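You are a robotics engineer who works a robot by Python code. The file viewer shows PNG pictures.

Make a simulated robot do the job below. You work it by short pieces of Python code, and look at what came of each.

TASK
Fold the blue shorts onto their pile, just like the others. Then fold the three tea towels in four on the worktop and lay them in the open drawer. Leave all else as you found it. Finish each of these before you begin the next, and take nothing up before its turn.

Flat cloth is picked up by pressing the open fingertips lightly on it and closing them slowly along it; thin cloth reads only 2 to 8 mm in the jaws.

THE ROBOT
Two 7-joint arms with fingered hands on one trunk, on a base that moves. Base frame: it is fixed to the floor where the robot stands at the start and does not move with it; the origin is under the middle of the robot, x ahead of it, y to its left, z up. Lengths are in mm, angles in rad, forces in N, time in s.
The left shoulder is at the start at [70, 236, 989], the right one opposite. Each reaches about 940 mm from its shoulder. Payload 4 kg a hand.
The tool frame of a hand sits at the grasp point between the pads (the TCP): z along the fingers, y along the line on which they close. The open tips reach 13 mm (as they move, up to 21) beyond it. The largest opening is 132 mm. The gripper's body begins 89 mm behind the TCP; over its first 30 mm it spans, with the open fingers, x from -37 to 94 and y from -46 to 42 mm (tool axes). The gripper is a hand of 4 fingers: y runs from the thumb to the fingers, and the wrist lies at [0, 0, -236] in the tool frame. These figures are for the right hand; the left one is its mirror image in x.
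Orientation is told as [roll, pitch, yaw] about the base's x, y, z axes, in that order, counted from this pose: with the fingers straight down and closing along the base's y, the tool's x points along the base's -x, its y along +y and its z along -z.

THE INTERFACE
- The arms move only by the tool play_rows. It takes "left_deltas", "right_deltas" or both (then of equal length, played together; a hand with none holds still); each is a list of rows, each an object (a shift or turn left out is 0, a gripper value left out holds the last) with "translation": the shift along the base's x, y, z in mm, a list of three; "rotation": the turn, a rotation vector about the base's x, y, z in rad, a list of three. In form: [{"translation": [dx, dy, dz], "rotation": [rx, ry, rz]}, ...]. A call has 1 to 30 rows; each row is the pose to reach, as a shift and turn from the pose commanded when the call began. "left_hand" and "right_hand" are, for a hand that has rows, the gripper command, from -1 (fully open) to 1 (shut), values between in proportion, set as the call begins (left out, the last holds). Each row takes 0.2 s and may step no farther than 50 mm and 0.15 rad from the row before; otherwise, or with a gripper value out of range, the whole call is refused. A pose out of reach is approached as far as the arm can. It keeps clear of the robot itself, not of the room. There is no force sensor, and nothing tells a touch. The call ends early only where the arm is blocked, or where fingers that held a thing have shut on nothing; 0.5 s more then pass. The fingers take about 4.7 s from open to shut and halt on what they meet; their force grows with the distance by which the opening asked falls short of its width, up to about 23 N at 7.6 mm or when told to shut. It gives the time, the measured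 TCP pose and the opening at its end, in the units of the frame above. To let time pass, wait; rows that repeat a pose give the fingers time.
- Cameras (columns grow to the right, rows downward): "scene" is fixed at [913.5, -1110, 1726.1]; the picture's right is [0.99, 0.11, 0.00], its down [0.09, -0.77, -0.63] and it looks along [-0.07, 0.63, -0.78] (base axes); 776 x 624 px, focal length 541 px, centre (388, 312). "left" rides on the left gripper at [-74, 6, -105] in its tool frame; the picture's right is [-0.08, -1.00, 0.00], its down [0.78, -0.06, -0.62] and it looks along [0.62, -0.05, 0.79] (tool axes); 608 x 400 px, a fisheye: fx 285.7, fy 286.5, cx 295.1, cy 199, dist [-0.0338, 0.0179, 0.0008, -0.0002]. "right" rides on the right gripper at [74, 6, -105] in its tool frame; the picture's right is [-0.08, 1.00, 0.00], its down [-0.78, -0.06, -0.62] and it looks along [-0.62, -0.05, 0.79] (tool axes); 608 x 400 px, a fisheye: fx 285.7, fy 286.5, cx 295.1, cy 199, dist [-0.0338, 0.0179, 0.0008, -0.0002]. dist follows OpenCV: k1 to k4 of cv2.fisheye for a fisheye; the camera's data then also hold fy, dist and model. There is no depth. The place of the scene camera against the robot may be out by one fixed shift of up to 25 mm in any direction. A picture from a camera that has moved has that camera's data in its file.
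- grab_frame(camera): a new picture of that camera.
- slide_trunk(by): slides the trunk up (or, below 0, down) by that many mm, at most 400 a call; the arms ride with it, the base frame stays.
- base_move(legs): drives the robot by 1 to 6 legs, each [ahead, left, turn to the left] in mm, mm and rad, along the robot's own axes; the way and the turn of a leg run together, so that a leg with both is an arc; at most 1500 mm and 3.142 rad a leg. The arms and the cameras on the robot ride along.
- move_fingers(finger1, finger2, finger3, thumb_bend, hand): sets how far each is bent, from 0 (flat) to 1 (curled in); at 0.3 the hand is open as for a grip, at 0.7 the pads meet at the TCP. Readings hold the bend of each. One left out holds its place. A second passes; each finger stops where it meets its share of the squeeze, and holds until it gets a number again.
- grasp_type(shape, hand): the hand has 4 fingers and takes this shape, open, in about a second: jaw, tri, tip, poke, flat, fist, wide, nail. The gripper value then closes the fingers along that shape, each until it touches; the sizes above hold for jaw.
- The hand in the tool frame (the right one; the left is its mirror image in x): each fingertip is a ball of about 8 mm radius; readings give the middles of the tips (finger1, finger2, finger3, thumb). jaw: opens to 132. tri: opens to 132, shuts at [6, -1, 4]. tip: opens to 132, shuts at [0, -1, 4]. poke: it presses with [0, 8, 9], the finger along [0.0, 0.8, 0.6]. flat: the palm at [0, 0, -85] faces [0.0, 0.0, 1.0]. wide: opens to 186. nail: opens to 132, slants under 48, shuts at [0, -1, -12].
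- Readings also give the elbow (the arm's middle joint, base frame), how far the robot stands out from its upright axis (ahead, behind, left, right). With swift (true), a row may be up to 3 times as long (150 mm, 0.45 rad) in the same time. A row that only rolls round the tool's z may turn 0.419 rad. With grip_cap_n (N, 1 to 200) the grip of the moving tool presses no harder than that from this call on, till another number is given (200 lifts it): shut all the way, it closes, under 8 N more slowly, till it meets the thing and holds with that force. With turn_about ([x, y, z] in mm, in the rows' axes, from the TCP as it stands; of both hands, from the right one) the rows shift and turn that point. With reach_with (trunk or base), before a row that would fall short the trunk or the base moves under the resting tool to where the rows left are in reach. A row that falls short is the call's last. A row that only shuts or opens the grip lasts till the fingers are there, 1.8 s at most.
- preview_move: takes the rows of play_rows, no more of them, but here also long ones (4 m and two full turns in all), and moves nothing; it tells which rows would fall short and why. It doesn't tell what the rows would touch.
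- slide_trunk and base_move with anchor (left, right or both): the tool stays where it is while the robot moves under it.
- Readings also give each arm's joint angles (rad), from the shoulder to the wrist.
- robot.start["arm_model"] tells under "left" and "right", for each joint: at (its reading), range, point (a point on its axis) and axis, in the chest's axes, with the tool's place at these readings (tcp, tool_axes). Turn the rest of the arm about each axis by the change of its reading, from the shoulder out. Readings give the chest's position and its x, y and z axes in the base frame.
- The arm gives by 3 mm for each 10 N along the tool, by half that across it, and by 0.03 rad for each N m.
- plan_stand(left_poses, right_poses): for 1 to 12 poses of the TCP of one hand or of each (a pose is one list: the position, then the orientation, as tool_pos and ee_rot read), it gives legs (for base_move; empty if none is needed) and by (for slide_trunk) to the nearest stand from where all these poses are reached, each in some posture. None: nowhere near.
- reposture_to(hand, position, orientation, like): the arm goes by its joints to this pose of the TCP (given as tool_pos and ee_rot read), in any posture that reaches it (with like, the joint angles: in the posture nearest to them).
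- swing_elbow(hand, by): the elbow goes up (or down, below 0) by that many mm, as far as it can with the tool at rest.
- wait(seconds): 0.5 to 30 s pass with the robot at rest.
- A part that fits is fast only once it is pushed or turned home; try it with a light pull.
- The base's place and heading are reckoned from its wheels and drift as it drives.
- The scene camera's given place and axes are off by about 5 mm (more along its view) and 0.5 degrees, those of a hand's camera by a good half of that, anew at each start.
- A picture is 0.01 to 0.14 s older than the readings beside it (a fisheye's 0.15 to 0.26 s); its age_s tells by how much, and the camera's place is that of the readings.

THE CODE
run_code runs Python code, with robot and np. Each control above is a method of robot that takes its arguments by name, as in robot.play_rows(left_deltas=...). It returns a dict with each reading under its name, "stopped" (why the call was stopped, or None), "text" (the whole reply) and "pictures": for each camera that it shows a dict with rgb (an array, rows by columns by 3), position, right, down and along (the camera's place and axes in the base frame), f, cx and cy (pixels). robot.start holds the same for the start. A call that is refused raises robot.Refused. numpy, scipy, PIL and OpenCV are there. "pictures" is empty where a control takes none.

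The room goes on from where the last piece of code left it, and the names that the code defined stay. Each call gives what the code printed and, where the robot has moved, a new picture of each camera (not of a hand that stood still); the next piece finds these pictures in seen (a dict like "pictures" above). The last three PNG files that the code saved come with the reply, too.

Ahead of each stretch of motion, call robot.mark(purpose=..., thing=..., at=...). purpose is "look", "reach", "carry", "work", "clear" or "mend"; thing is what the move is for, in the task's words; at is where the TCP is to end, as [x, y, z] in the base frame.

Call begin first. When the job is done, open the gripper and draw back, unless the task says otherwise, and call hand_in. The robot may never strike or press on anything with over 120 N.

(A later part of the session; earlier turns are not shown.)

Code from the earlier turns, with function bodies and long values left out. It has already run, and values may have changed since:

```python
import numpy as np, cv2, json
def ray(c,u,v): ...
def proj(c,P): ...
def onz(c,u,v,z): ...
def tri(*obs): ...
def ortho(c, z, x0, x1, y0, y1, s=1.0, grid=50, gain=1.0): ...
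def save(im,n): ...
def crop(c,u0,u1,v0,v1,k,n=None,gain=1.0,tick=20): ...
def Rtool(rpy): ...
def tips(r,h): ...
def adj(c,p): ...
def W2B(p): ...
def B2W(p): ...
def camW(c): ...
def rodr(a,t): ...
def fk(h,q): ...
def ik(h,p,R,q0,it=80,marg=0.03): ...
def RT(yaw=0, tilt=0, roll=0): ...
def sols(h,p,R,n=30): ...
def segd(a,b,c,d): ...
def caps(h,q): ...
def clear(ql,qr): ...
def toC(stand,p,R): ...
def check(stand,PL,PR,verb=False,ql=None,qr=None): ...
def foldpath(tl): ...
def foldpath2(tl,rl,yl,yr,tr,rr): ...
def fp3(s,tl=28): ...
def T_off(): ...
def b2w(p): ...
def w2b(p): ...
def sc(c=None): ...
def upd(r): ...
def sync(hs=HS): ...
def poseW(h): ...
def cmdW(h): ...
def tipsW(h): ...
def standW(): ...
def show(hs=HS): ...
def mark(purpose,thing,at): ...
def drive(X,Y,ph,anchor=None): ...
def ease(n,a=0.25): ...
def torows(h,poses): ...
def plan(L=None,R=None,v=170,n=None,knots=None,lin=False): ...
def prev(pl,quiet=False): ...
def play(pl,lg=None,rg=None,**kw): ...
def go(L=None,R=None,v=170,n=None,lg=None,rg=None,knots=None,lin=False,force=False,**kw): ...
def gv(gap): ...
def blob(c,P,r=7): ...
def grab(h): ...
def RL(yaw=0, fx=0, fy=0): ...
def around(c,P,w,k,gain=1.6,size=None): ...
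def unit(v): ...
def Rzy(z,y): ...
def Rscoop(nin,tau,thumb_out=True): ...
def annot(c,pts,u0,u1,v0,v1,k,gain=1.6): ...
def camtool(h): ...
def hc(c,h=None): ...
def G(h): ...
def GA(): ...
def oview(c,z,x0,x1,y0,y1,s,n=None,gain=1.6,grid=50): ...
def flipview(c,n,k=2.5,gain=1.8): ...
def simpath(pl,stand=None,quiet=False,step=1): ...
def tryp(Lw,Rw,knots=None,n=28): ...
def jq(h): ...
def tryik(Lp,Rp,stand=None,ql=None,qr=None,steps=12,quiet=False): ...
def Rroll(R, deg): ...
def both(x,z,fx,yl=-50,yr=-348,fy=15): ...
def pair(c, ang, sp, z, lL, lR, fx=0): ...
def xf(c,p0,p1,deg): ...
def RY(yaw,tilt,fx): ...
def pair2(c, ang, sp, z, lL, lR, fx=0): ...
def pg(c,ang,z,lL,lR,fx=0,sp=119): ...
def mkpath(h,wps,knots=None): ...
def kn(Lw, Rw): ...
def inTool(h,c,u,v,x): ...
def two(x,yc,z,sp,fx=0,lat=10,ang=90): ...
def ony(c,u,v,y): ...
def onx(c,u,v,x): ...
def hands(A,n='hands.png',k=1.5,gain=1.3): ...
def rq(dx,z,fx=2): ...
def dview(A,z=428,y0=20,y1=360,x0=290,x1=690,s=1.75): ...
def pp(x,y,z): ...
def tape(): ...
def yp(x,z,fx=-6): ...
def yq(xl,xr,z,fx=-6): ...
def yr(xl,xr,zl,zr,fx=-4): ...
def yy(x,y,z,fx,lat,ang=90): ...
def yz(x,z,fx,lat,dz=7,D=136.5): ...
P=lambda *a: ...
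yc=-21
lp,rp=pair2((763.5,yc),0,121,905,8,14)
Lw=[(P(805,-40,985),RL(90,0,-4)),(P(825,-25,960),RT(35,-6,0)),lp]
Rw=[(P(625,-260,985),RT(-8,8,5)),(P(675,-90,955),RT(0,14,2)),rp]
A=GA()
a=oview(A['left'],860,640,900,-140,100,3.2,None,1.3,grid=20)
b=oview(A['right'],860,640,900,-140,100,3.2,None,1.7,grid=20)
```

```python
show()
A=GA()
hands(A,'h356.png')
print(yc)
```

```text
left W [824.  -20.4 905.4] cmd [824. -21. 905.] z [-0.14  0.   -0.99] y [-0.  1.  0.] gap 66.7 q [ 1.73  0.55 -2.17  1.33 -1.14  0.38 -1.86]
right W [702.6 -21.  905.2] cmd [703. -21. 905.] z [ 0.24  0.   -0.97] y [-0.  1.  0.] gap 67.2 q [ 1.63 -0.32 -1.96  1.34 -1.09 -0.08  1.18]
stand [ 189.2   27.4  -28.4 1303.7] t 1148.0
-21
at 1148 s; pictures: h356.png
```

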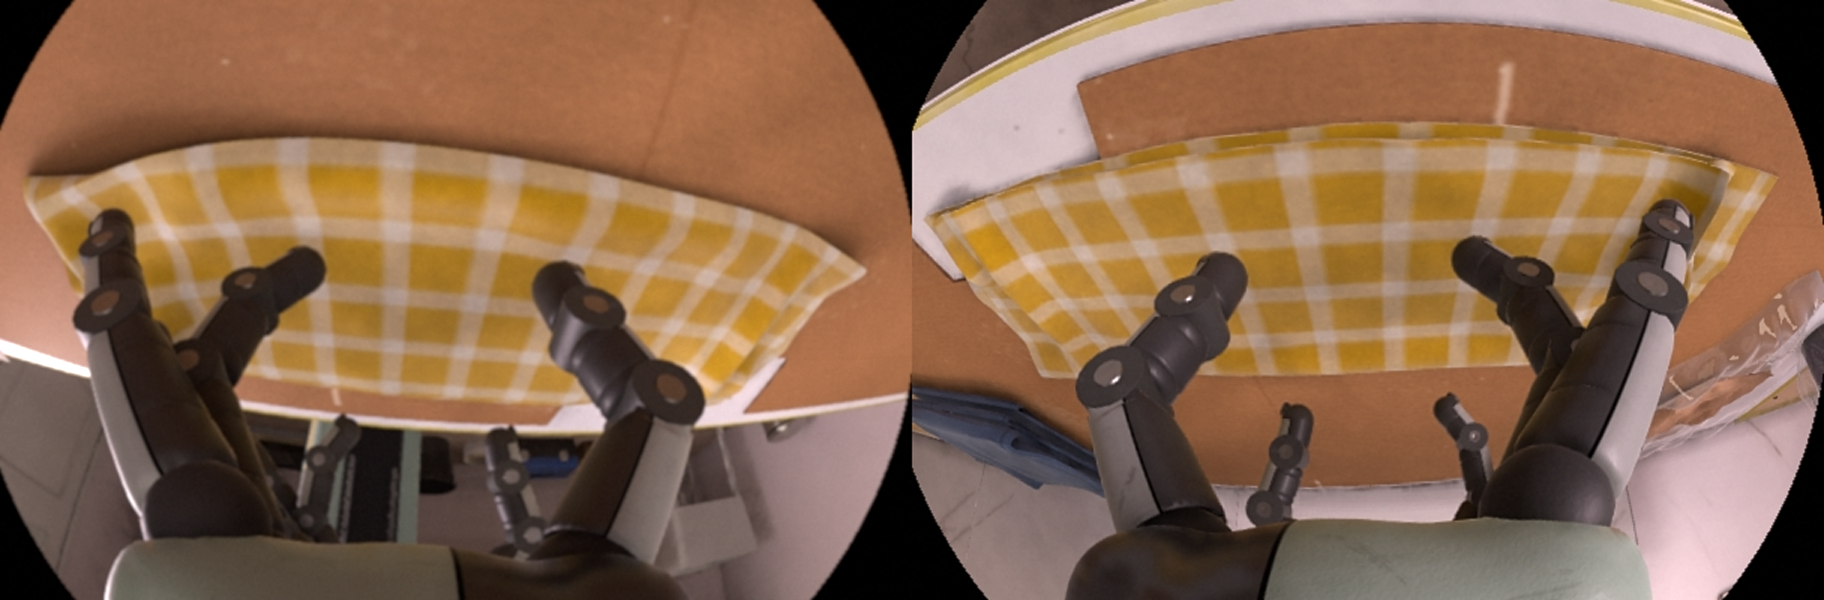

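```python
mark('reach','yellow tea towel',P(763,-21,873))
Lp=(P(824,-21,874),RT(0,-8,1.0));Rp=(P(703,-21,874),RT(0,14,-1.5))
go([Lp],[Rp],n=5)
show();print(tipsW('left'));print(tipsW('right'))
A=GA();hands(A,'h357.png')
```

```text
left W [824.3 -20.7 874.2] cmd [824. -21. 874.] z [-0.14  0.02 -0.99] y [-0.    1.    0.02] gap 66.7 q [ 1.67  0.51 -2.19  1.28 -1.1   0.37 -1.86]
right W [702.8 -21.4 874.2] cmd [703. -21. 874.] z [ 0.24 -0.02 -0.97] y [ 0.    1.   -0.03] gap 67.5 q [ 1.52 -0.34 -1.94  1.25 -1.14 -0.17  1.11]
stand [ 189.2   27.4  -28.4 1303.4] t 1149.5
[[848.26211923  81.30129495 884.38937591]
 [822.98450207  20.08291139 870.36933366]
 [802.35125737  80.68755656 891.08759122]
 [823.96923904 -63.21913504 869.75341726]]
[[677.47232457  82.02094643 877.96977867]
 [704.20019208  19.83921203 868.0368534 ]
 [722.45949459  80.58918676 889.37129603]
 [703.70654496 -64.29764692 871.59287351]]
at 1149 s; pictures: scene, right, left, h357.png
```

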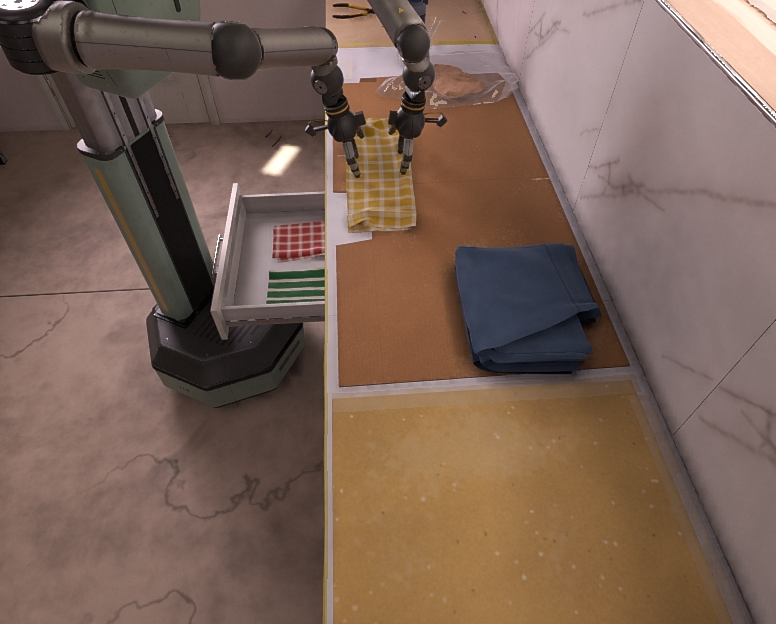

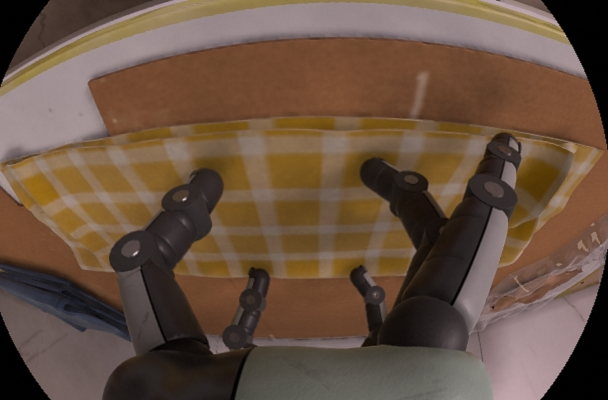

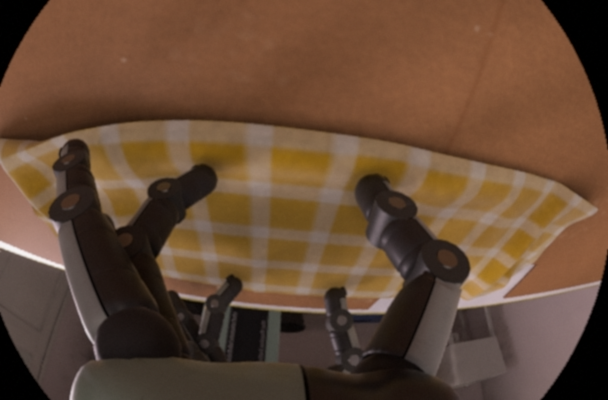

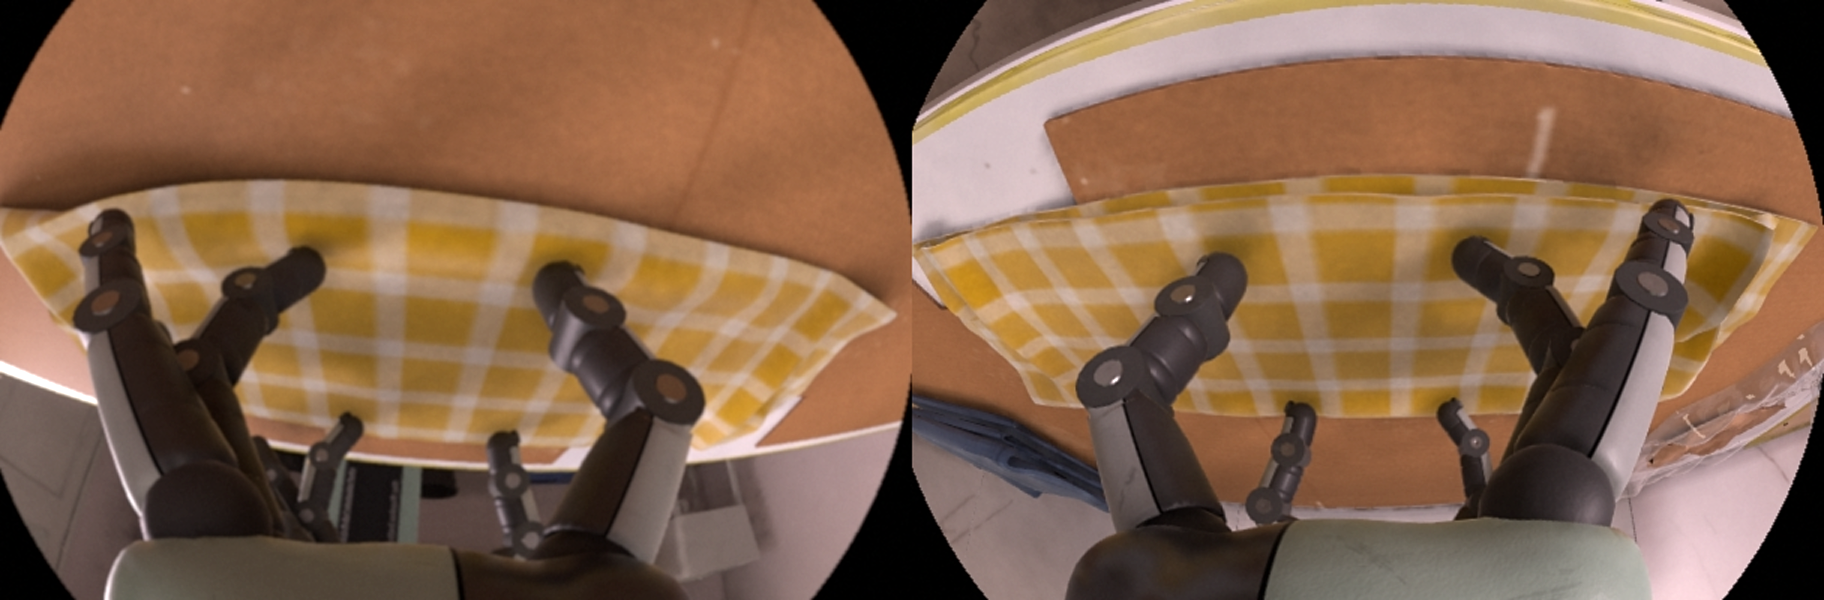

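```python
Lp=(P(824,-21,870),RT(0,-8,1.0));Rp=(P(703,-21,870),RT(0,14,-1.5))
go([Lp],[Rp],n=1)
show();print(tipsW('left'));print(tipsW('right'))
A=GA();hands(A,'h358.png')
```

```text
left W [823.9 -20.5 870.8] cmd [824. -21. 870.] z [-0.14  0.02 -0.99] y [-0.    1.    0.02] gap 66.7 q [ 1.66  0.51 -2.19  1.27 -1.1   0.37 -1.86]
right W [702.6 -20.7 872.6] cmd [703. -21. 870.] z [ 0.24 -0.02 -0.97] y [ 0.    1.   -0.02] gap 67.0 q [ 1.52 -0.34 -1.94  1.25 -1.13 -0.17  1.11]
stand [ 189.2   27.4  -28.4 1303.7] t 1150.1
[[847.7883196   81.4897463  880.98937591]
 [822.51070244  20.27136273 866.96933366]
 [801.87745774  80.87600791 887.68759122]
 [823.49543941 -63.0306837  866.35341726]]
[[677.42754338  82.78439713 876.62173588]
 [704.09596462  20.59781584 866.56020442]
 [722.39010297  81.26185822 888.10825452]
 [703.48819998 -63.54836667 869.86937219]]
at 1150 s; pictures: scene, left, h358.png
```

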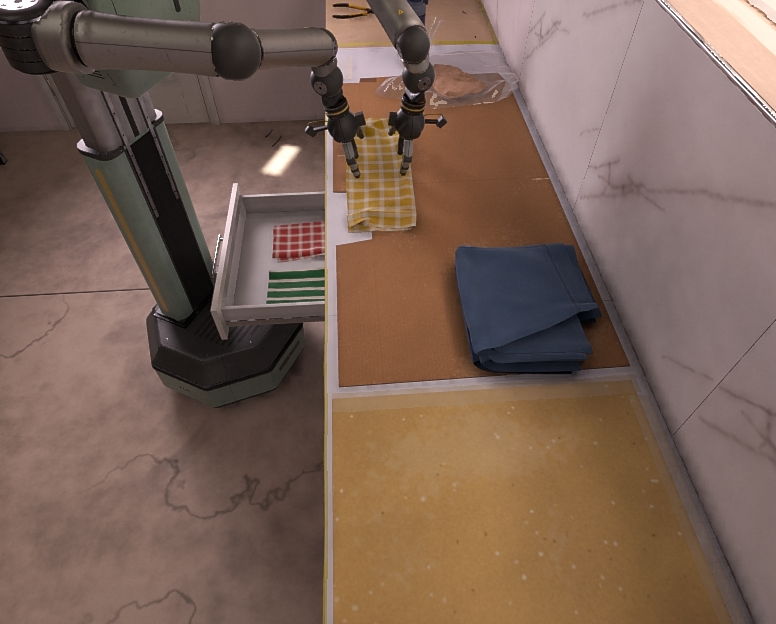

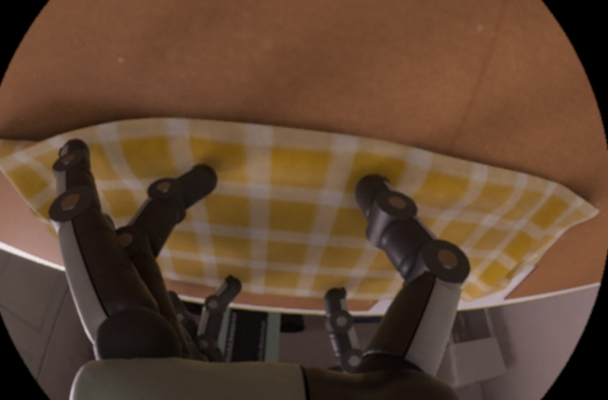

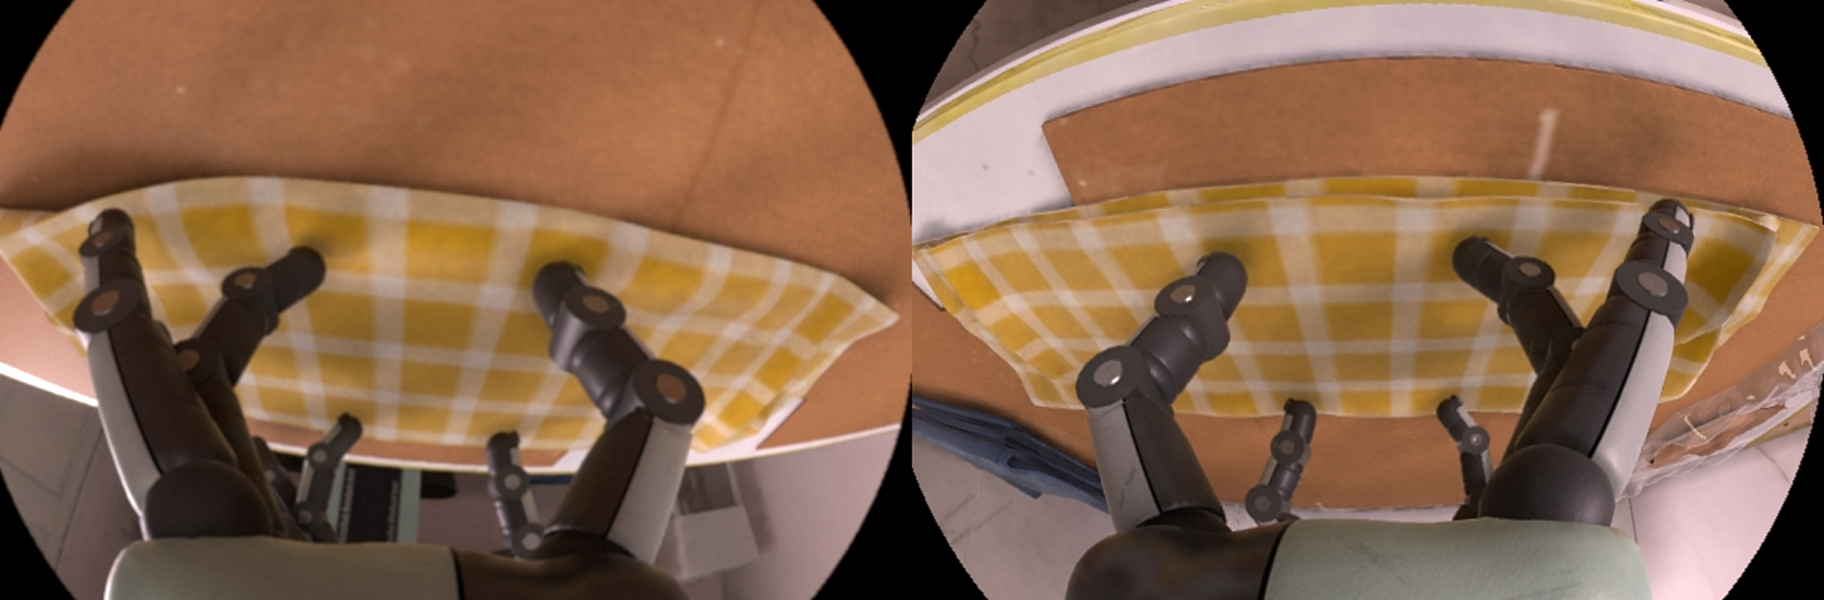

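```python
mark('work','yellow tea towel',P(763,-21,870))
Lp=(P(824,-21,868.7),RT(0,-8,1.0));Rp=(P(703,-21,870.3),RT(0,14,-1.5))
play({'left':[Lp]*13,'right':[Rp]*13},lg=1,rg=1)
show();print(tipsW('left'));print(tipsW('right'))
A=GA();hands(A,'h359.png')
```

```text
left W [824.3 -20.9 871.5] cmd [824.  -21.  868.7] z [-0.14  0.02 -0.99] y [-0.01  1.    0.02] gap 4.9 q [ 1.66  0.51 -2.19  1.27 -1.09  0.37 -1.86]
right W [702.6 -19.7 872.8] cmd [703.  -21.  870.3] z [ 0.24 -0.02 -0.97] y [ 0.    1.   -0.02] gap 17.3 q [ 1.52 -0.34 -1.94  1.25 -1.13 -0.17  1.11]
stand [ 189.2   27.4  -28.4 1303.6] t 1153.1
[[848.05977948  81.16841465 881.43616705]
 [823.59177332 -12.60856905 866.38678161]
 [802.1363785   80.50864493 888.0434317 ]
 [824.00836465 -40.42325421 867.06482376]]
[[677.36083829  83.78382502 877.02264271]
 [704.7001397   10.56194884 868.56986528]
 [722.32422205  82.26081458 888.50587222]
 [703.65934194 -26.35727604 867.93933046]]
at 1154 s; pictures: scene, right, left, h359.png
```

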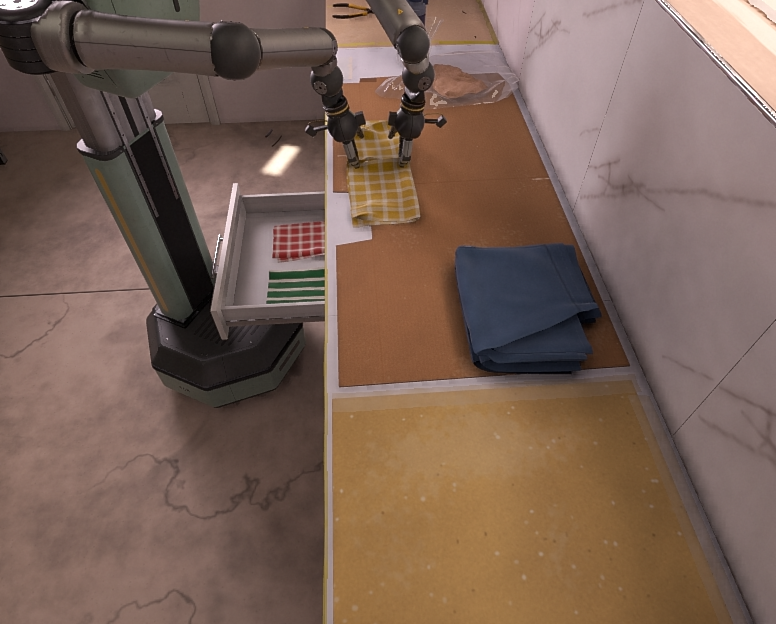

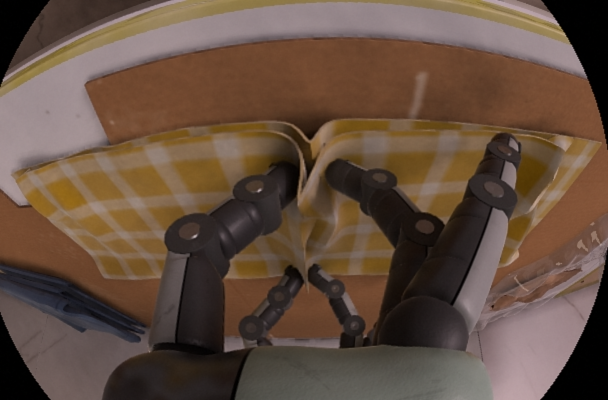

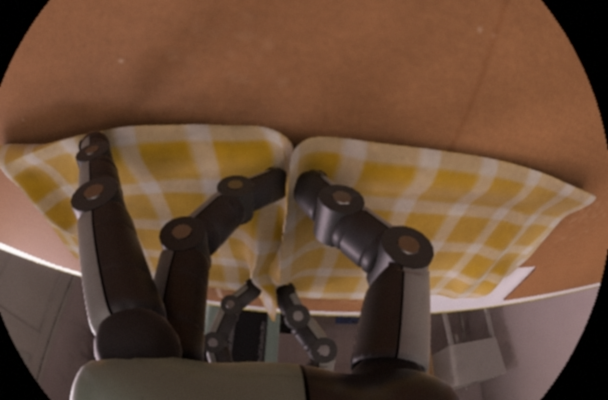

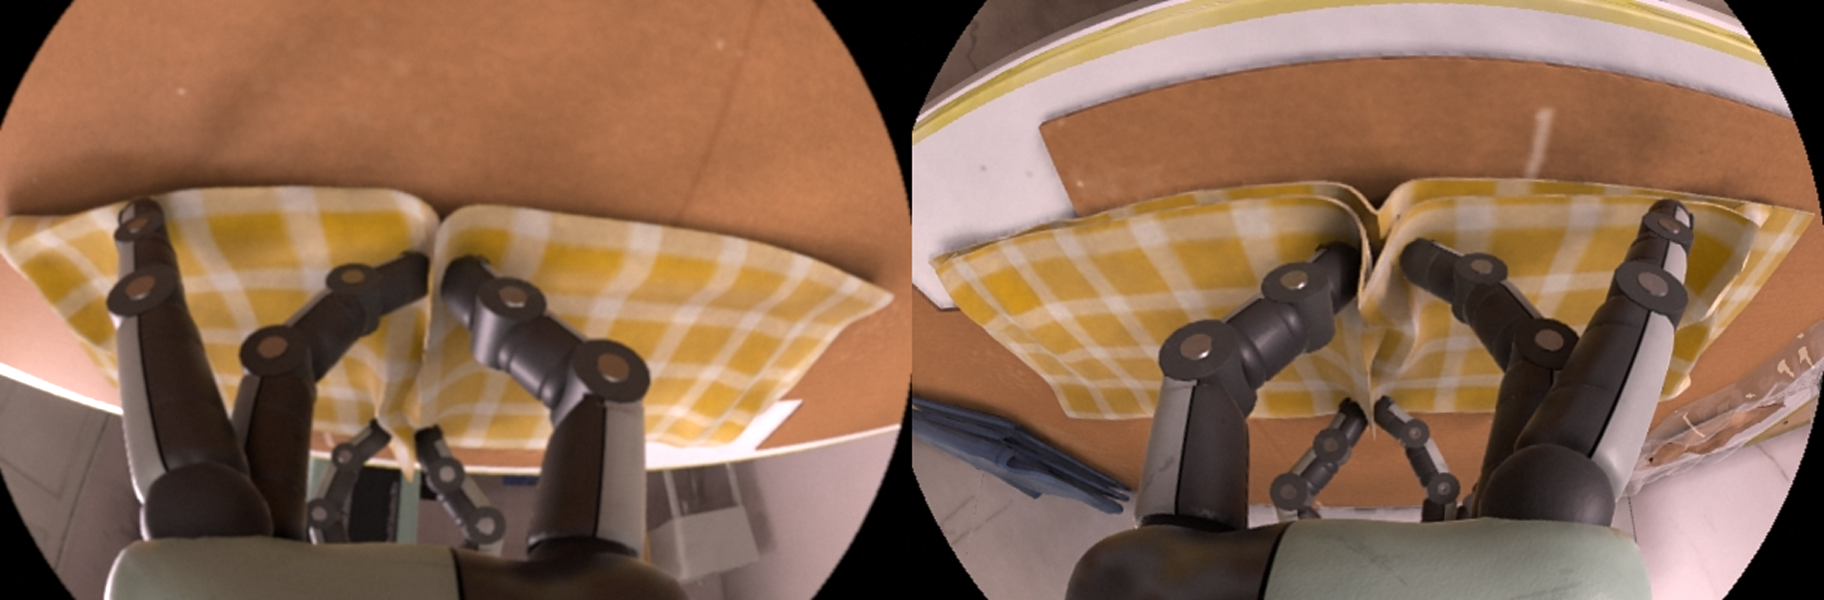

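```python
Lp=(P(824,-21,870),RT(0,-8,1.0));Rp=(P(703,-21,871.8),RT(0,14,-1.0))
play({'left':[Lp]*6,'right':[Rp]*6})
show();print(tipsW('left'));print(tipsW('right'))
A=GA();hands(A,'h360.png')
```

```text
left W [823.9 -20.6 872.2] cmd [824. -21. 870.] z [-0.14  0.02 -0.99] y [-0.    1.    0.02] gap 2.2 q [ 1.66  0.51 -2.19  1.27 -1.1   0.37 -1.86]
right W [703.1 -20.  873.7] cmd [703.  -21.  871.8] z [ 0.24 -0.02 -0.97] y [ 0.    1.   -0.02] gap 6.2 q [ 1.52 -0.33 -1.94  1.25 -1.13 -0.17  1.11]
stand [ 189.2   27.4  -28.4 1303.6] t 1155.5
[[845.93583117  56.38852589 866.59976057]
 [823.70056328 -15.22835621 867.39036783]
 [800.95203195  64.29753262 877.27709267]
 [823.40963809 -32.3046894  870.82754797]]
[[682.16363382  62.89283479 865.9877087 ]
 [704.68080295  -1.6057009  869.58298177]
 [726.25083336  65.36382435 876.40034749]
 [703.1392924  -19.17750735 871.33379963]]
at 1156 s; pictures: scene, h360.png
```

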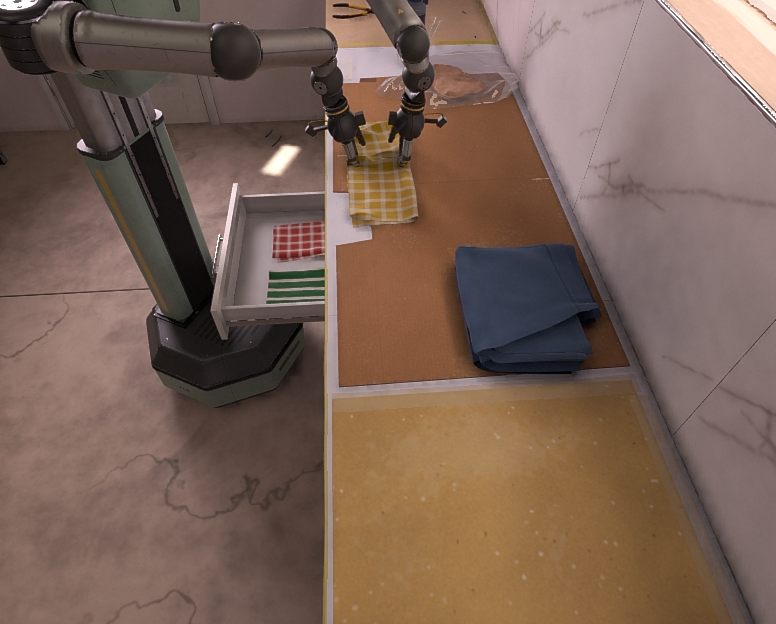

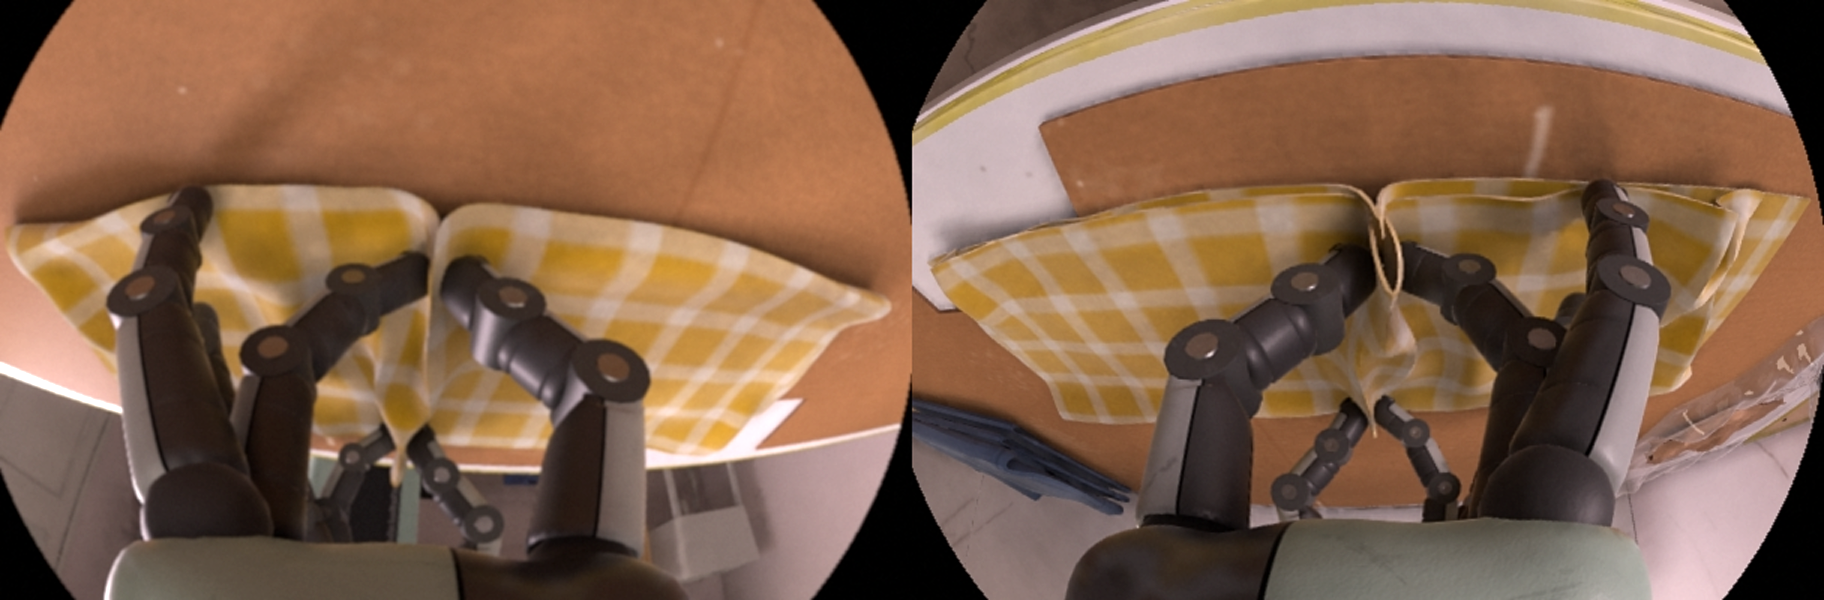

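```python
crop(A['right'],240,380,110,300,6,'c361.png',1.2)
mark('work','yellow tea towel',P(763,-21,907))
zs=[874,878,884,891,899,907]
Ls=[(P(824,-21,z),RT(0,-8,1.0-i/5)) for i,z in enumerate(zs)];Rs=[(P(703,-21,z+1),RT(0,14,-1.0+i/5)) for i,z in enumerate(zs)]
play({'left':Ls,'right':Rs})
show()
A=GA();hands(A,'h361.png')
```

```text
left W [824.  -20.9 907. ] cmd [824. -21. 907.] z [-0.14  0.   -0.99] y [-0.  1.  0.] gap 2.2 q [ 1.73  0.55 -2.17  1.34 -1.14  0.38 -1.85]
right W [702.9 -20.4 908.4] cmd [703. -21. 908.] z [ 0.24 -0.01 -0.97] y [ 0.  1. -0.] gap 6.2 q [ 1.58 -0.3  -1.87  1.31 -1.18 -0.14  1.13]
stand [ 189.2   27.4  -28.4 1303.5] t 1157.1
at 1157 s; pictures: scene, right, left, c361.png, h361.png
```

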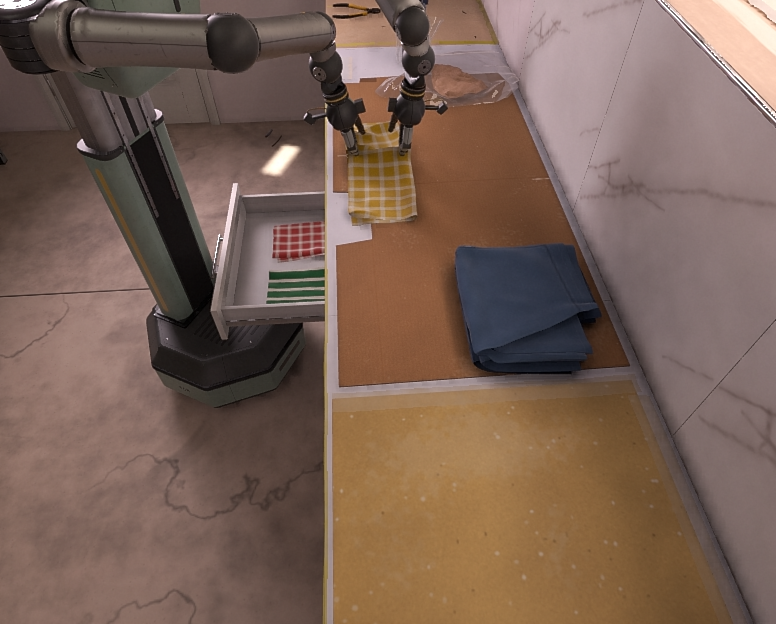

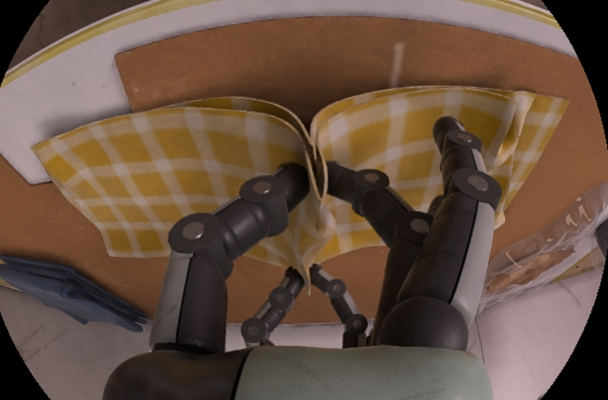

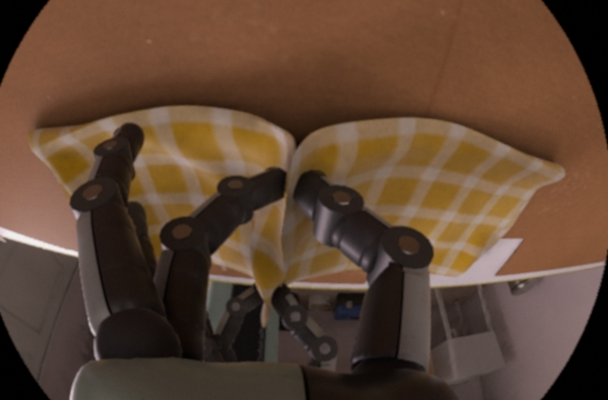

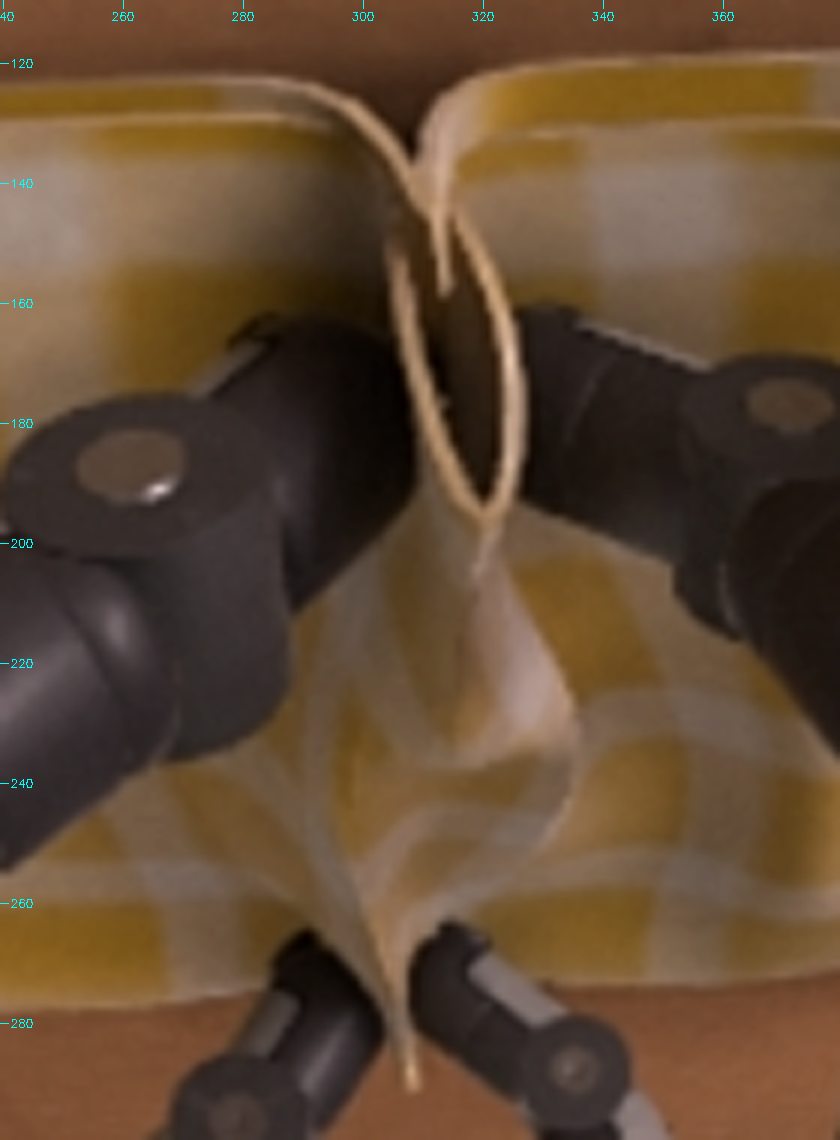

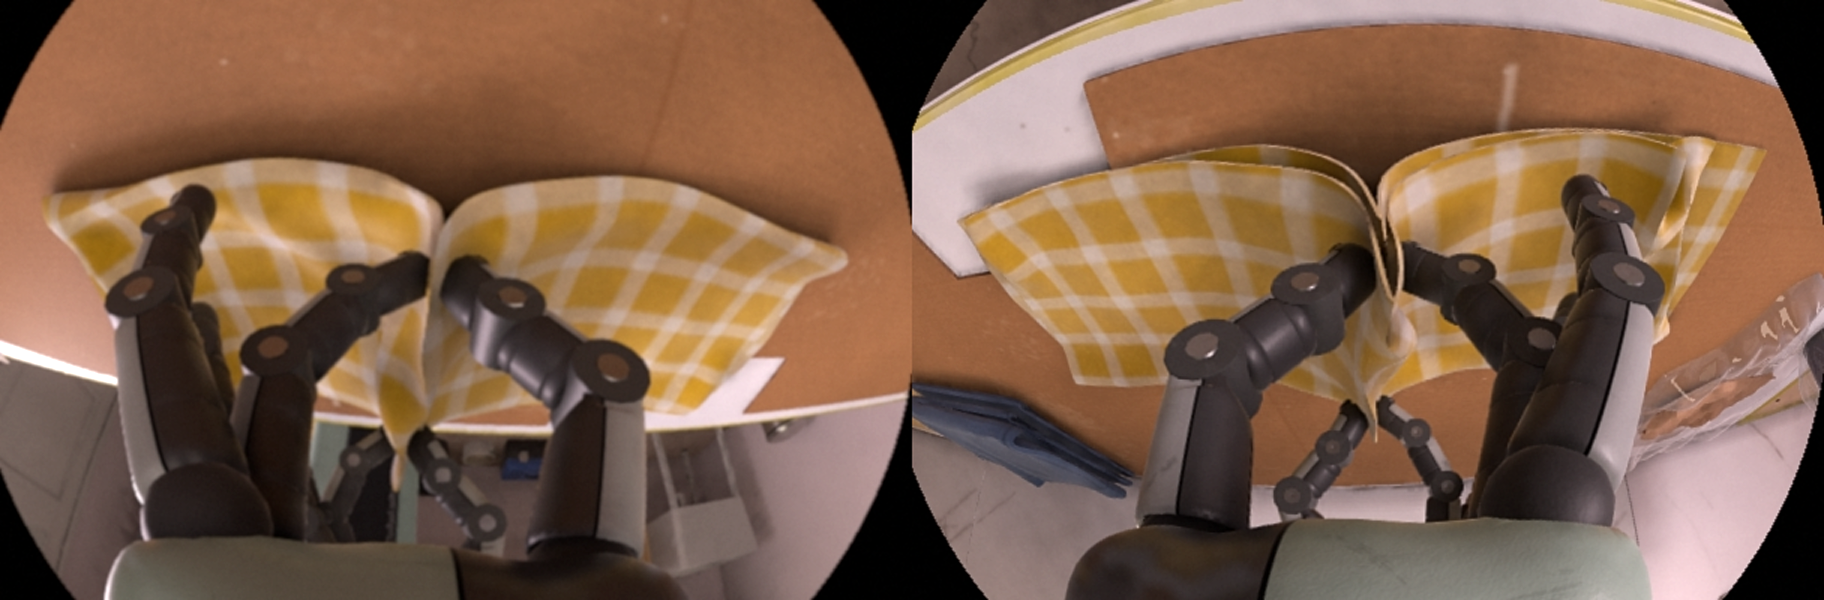

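```python
mark('work','yellow tea towel',P(763,-21,1115))
a,b=pair2((763.5,-21),0,123,1115,8,14)
a1,b1=pair2((763.5,-21),0,122,1000,8,14)
print(tryp([a1,a],[b1,b],n=14))
go([a1,a],[b1,b],n=14)
show()
A=GA();hands(A,'h362.png');crop(A['scene'],300,480,40,240,5,'c362.png',1.2)
```

```text
n 14 every row is in reach
True
left W [ 824.5  -20.  1115.5] cmd [ 825.  -21. 1115.] z [-0.14  0.   -0.99] y [-0.  1.  0.] gap 2.2 q [ 2.18  0.5  -2.29  1.4  -1.33  0.71 -1.88]
right W [ 702.   -20.9 1116.1] cmd [ 702.  -21. 1115.] z [ 0.24 -0.   -0.97] y [-0.  1. -0.] gap 6.2 q [ 2.09 -0.26 -1.76  1.43 -1.22  0.3   1.26]
stand [ 189.2   27.4  -28.4 1304.1] t 1160.4
at 1161 s; pictures: scene, right, left, h362.png, c362.png
```

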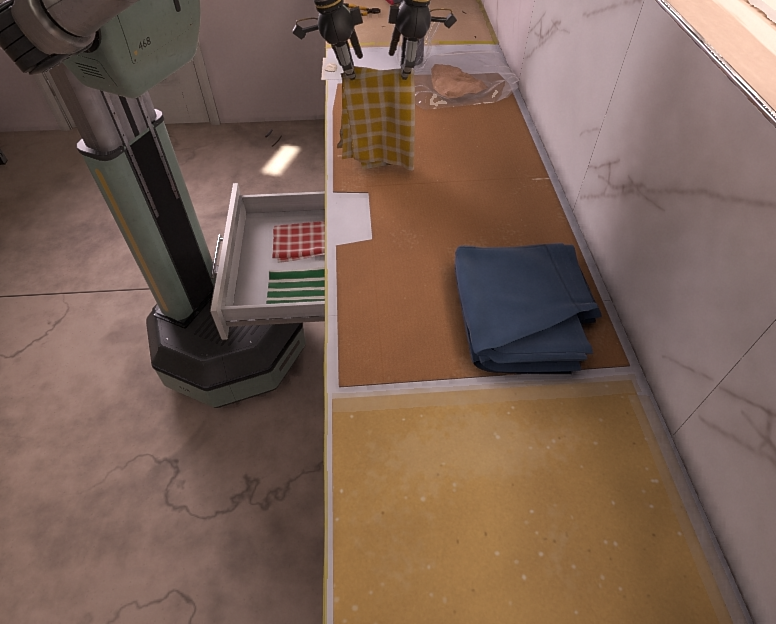

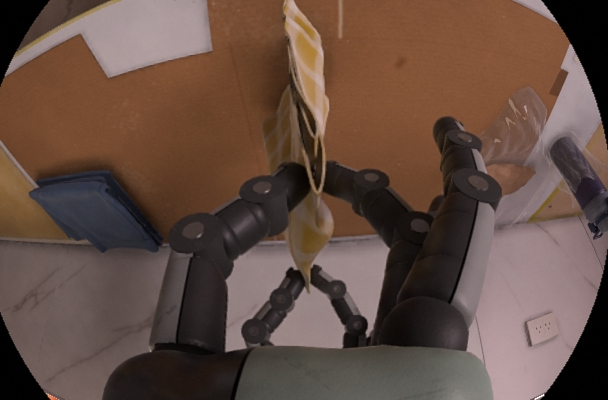

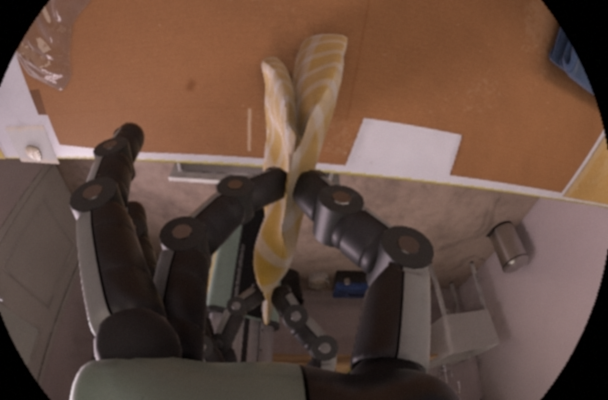

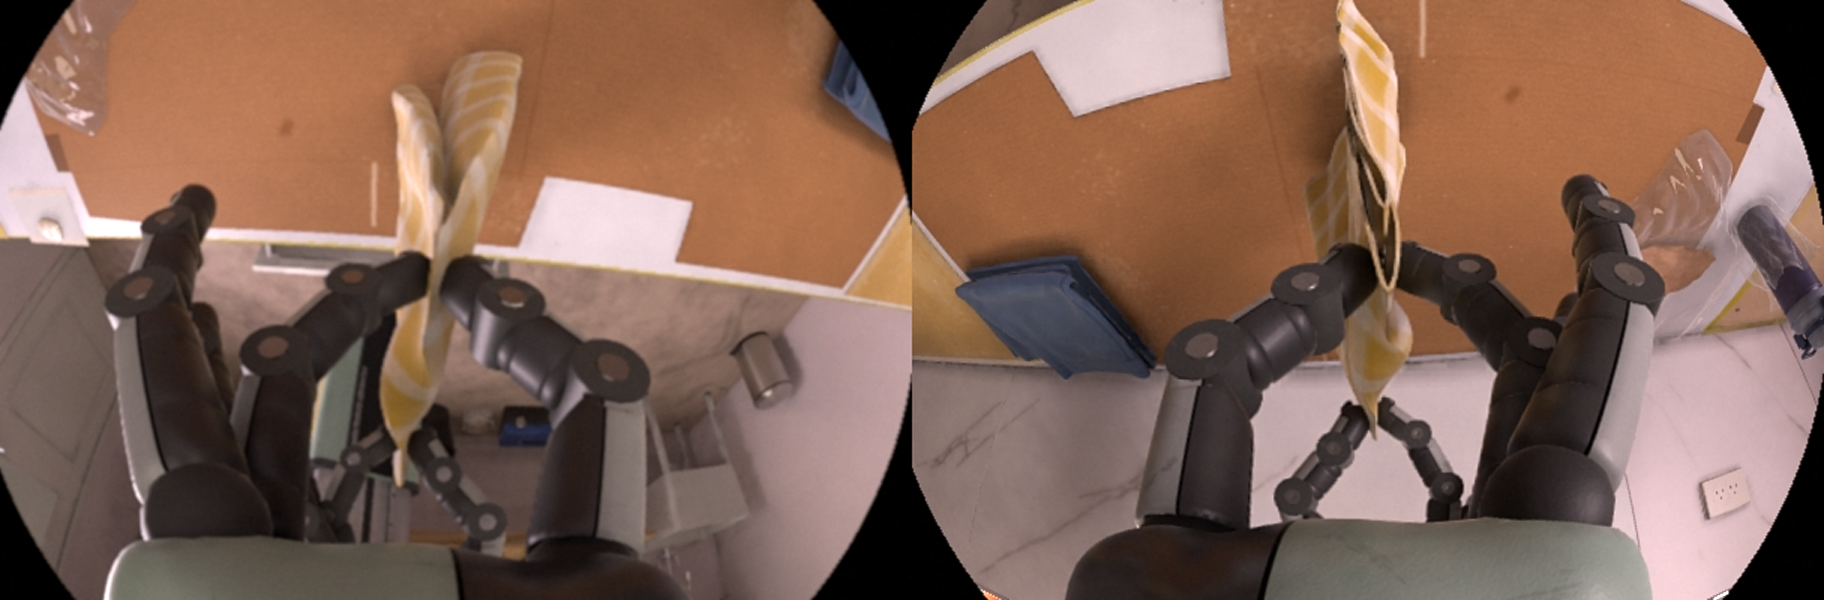

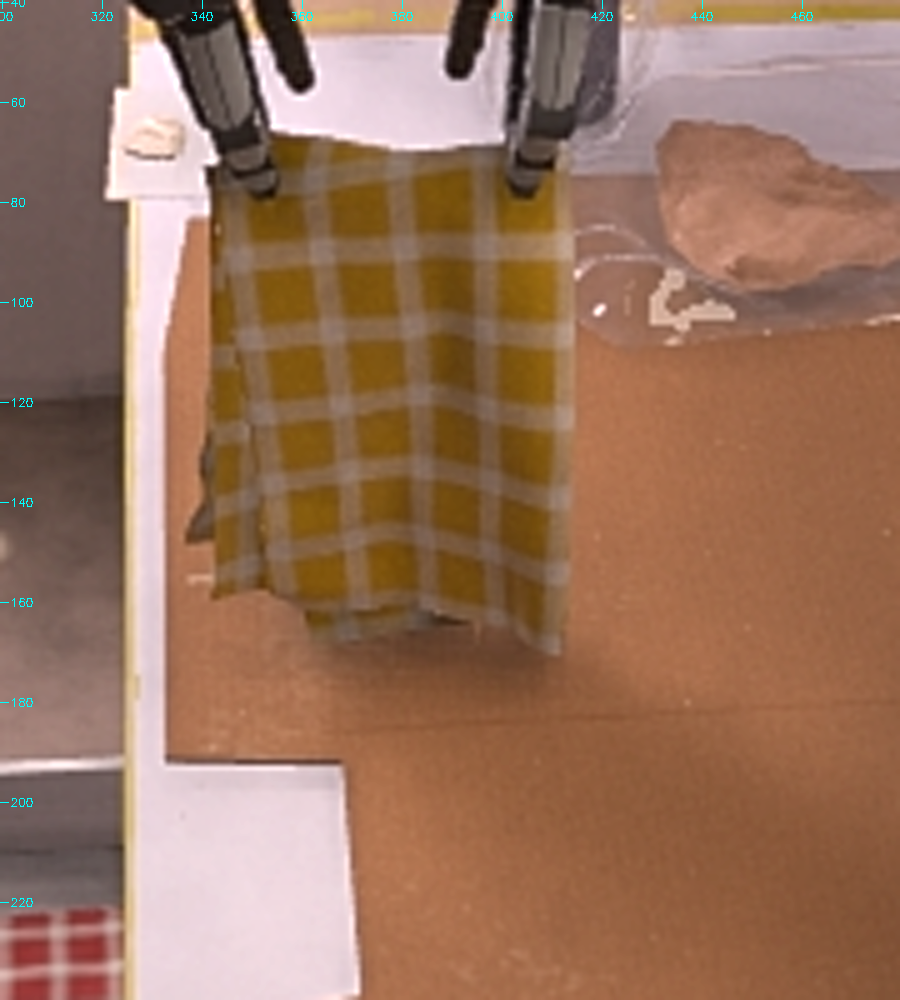

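```python
def pr(y,z,roll,x=763.5,sp=123):
    return (P(x+sp/2,y,z),RT(0,-8,roll)),(P(x-sp/2,y,z),RT(0,14,roll))
W=[pr(-56,1080,1),pr(-111,1025,4),pr(-171,970,7),pr(-224,922,10),pr(-258,894,12)]
Lw=[w[0] for w in W];Rw=[w[1] for w in W]
k=kn(Lw,Rw)
if tryp(Lw,Rw,k,n=16):
    mark('work','yellow tea towel',P(763,-258,894))
    go(Lw,Rw,n=16,knots=k)
    show()
    A=GA();hands(A,'h363.png');oview(A['scene'],865,600,950,-380,100,2.5,'o363.png',1.2,50)
```

```text
n 16 left hand would fall short: row 11, 12, 13, 14, 15, 16 (row 11: joint 3 at its end (1 is at the shoulder); short by 22.0 mm and 0.017 rad; no clear posture reaches the last pose from here; it does with the base 141.0 mm ahead and -141.0 to the left and the trunk moved by -150.0; it does with the tool turned by [0.087, -0.506, -0.105] rad about the base axes; with reach_with the robot looks for a place from which the rows are in reach)
at 1161 s; pictures: scene
```

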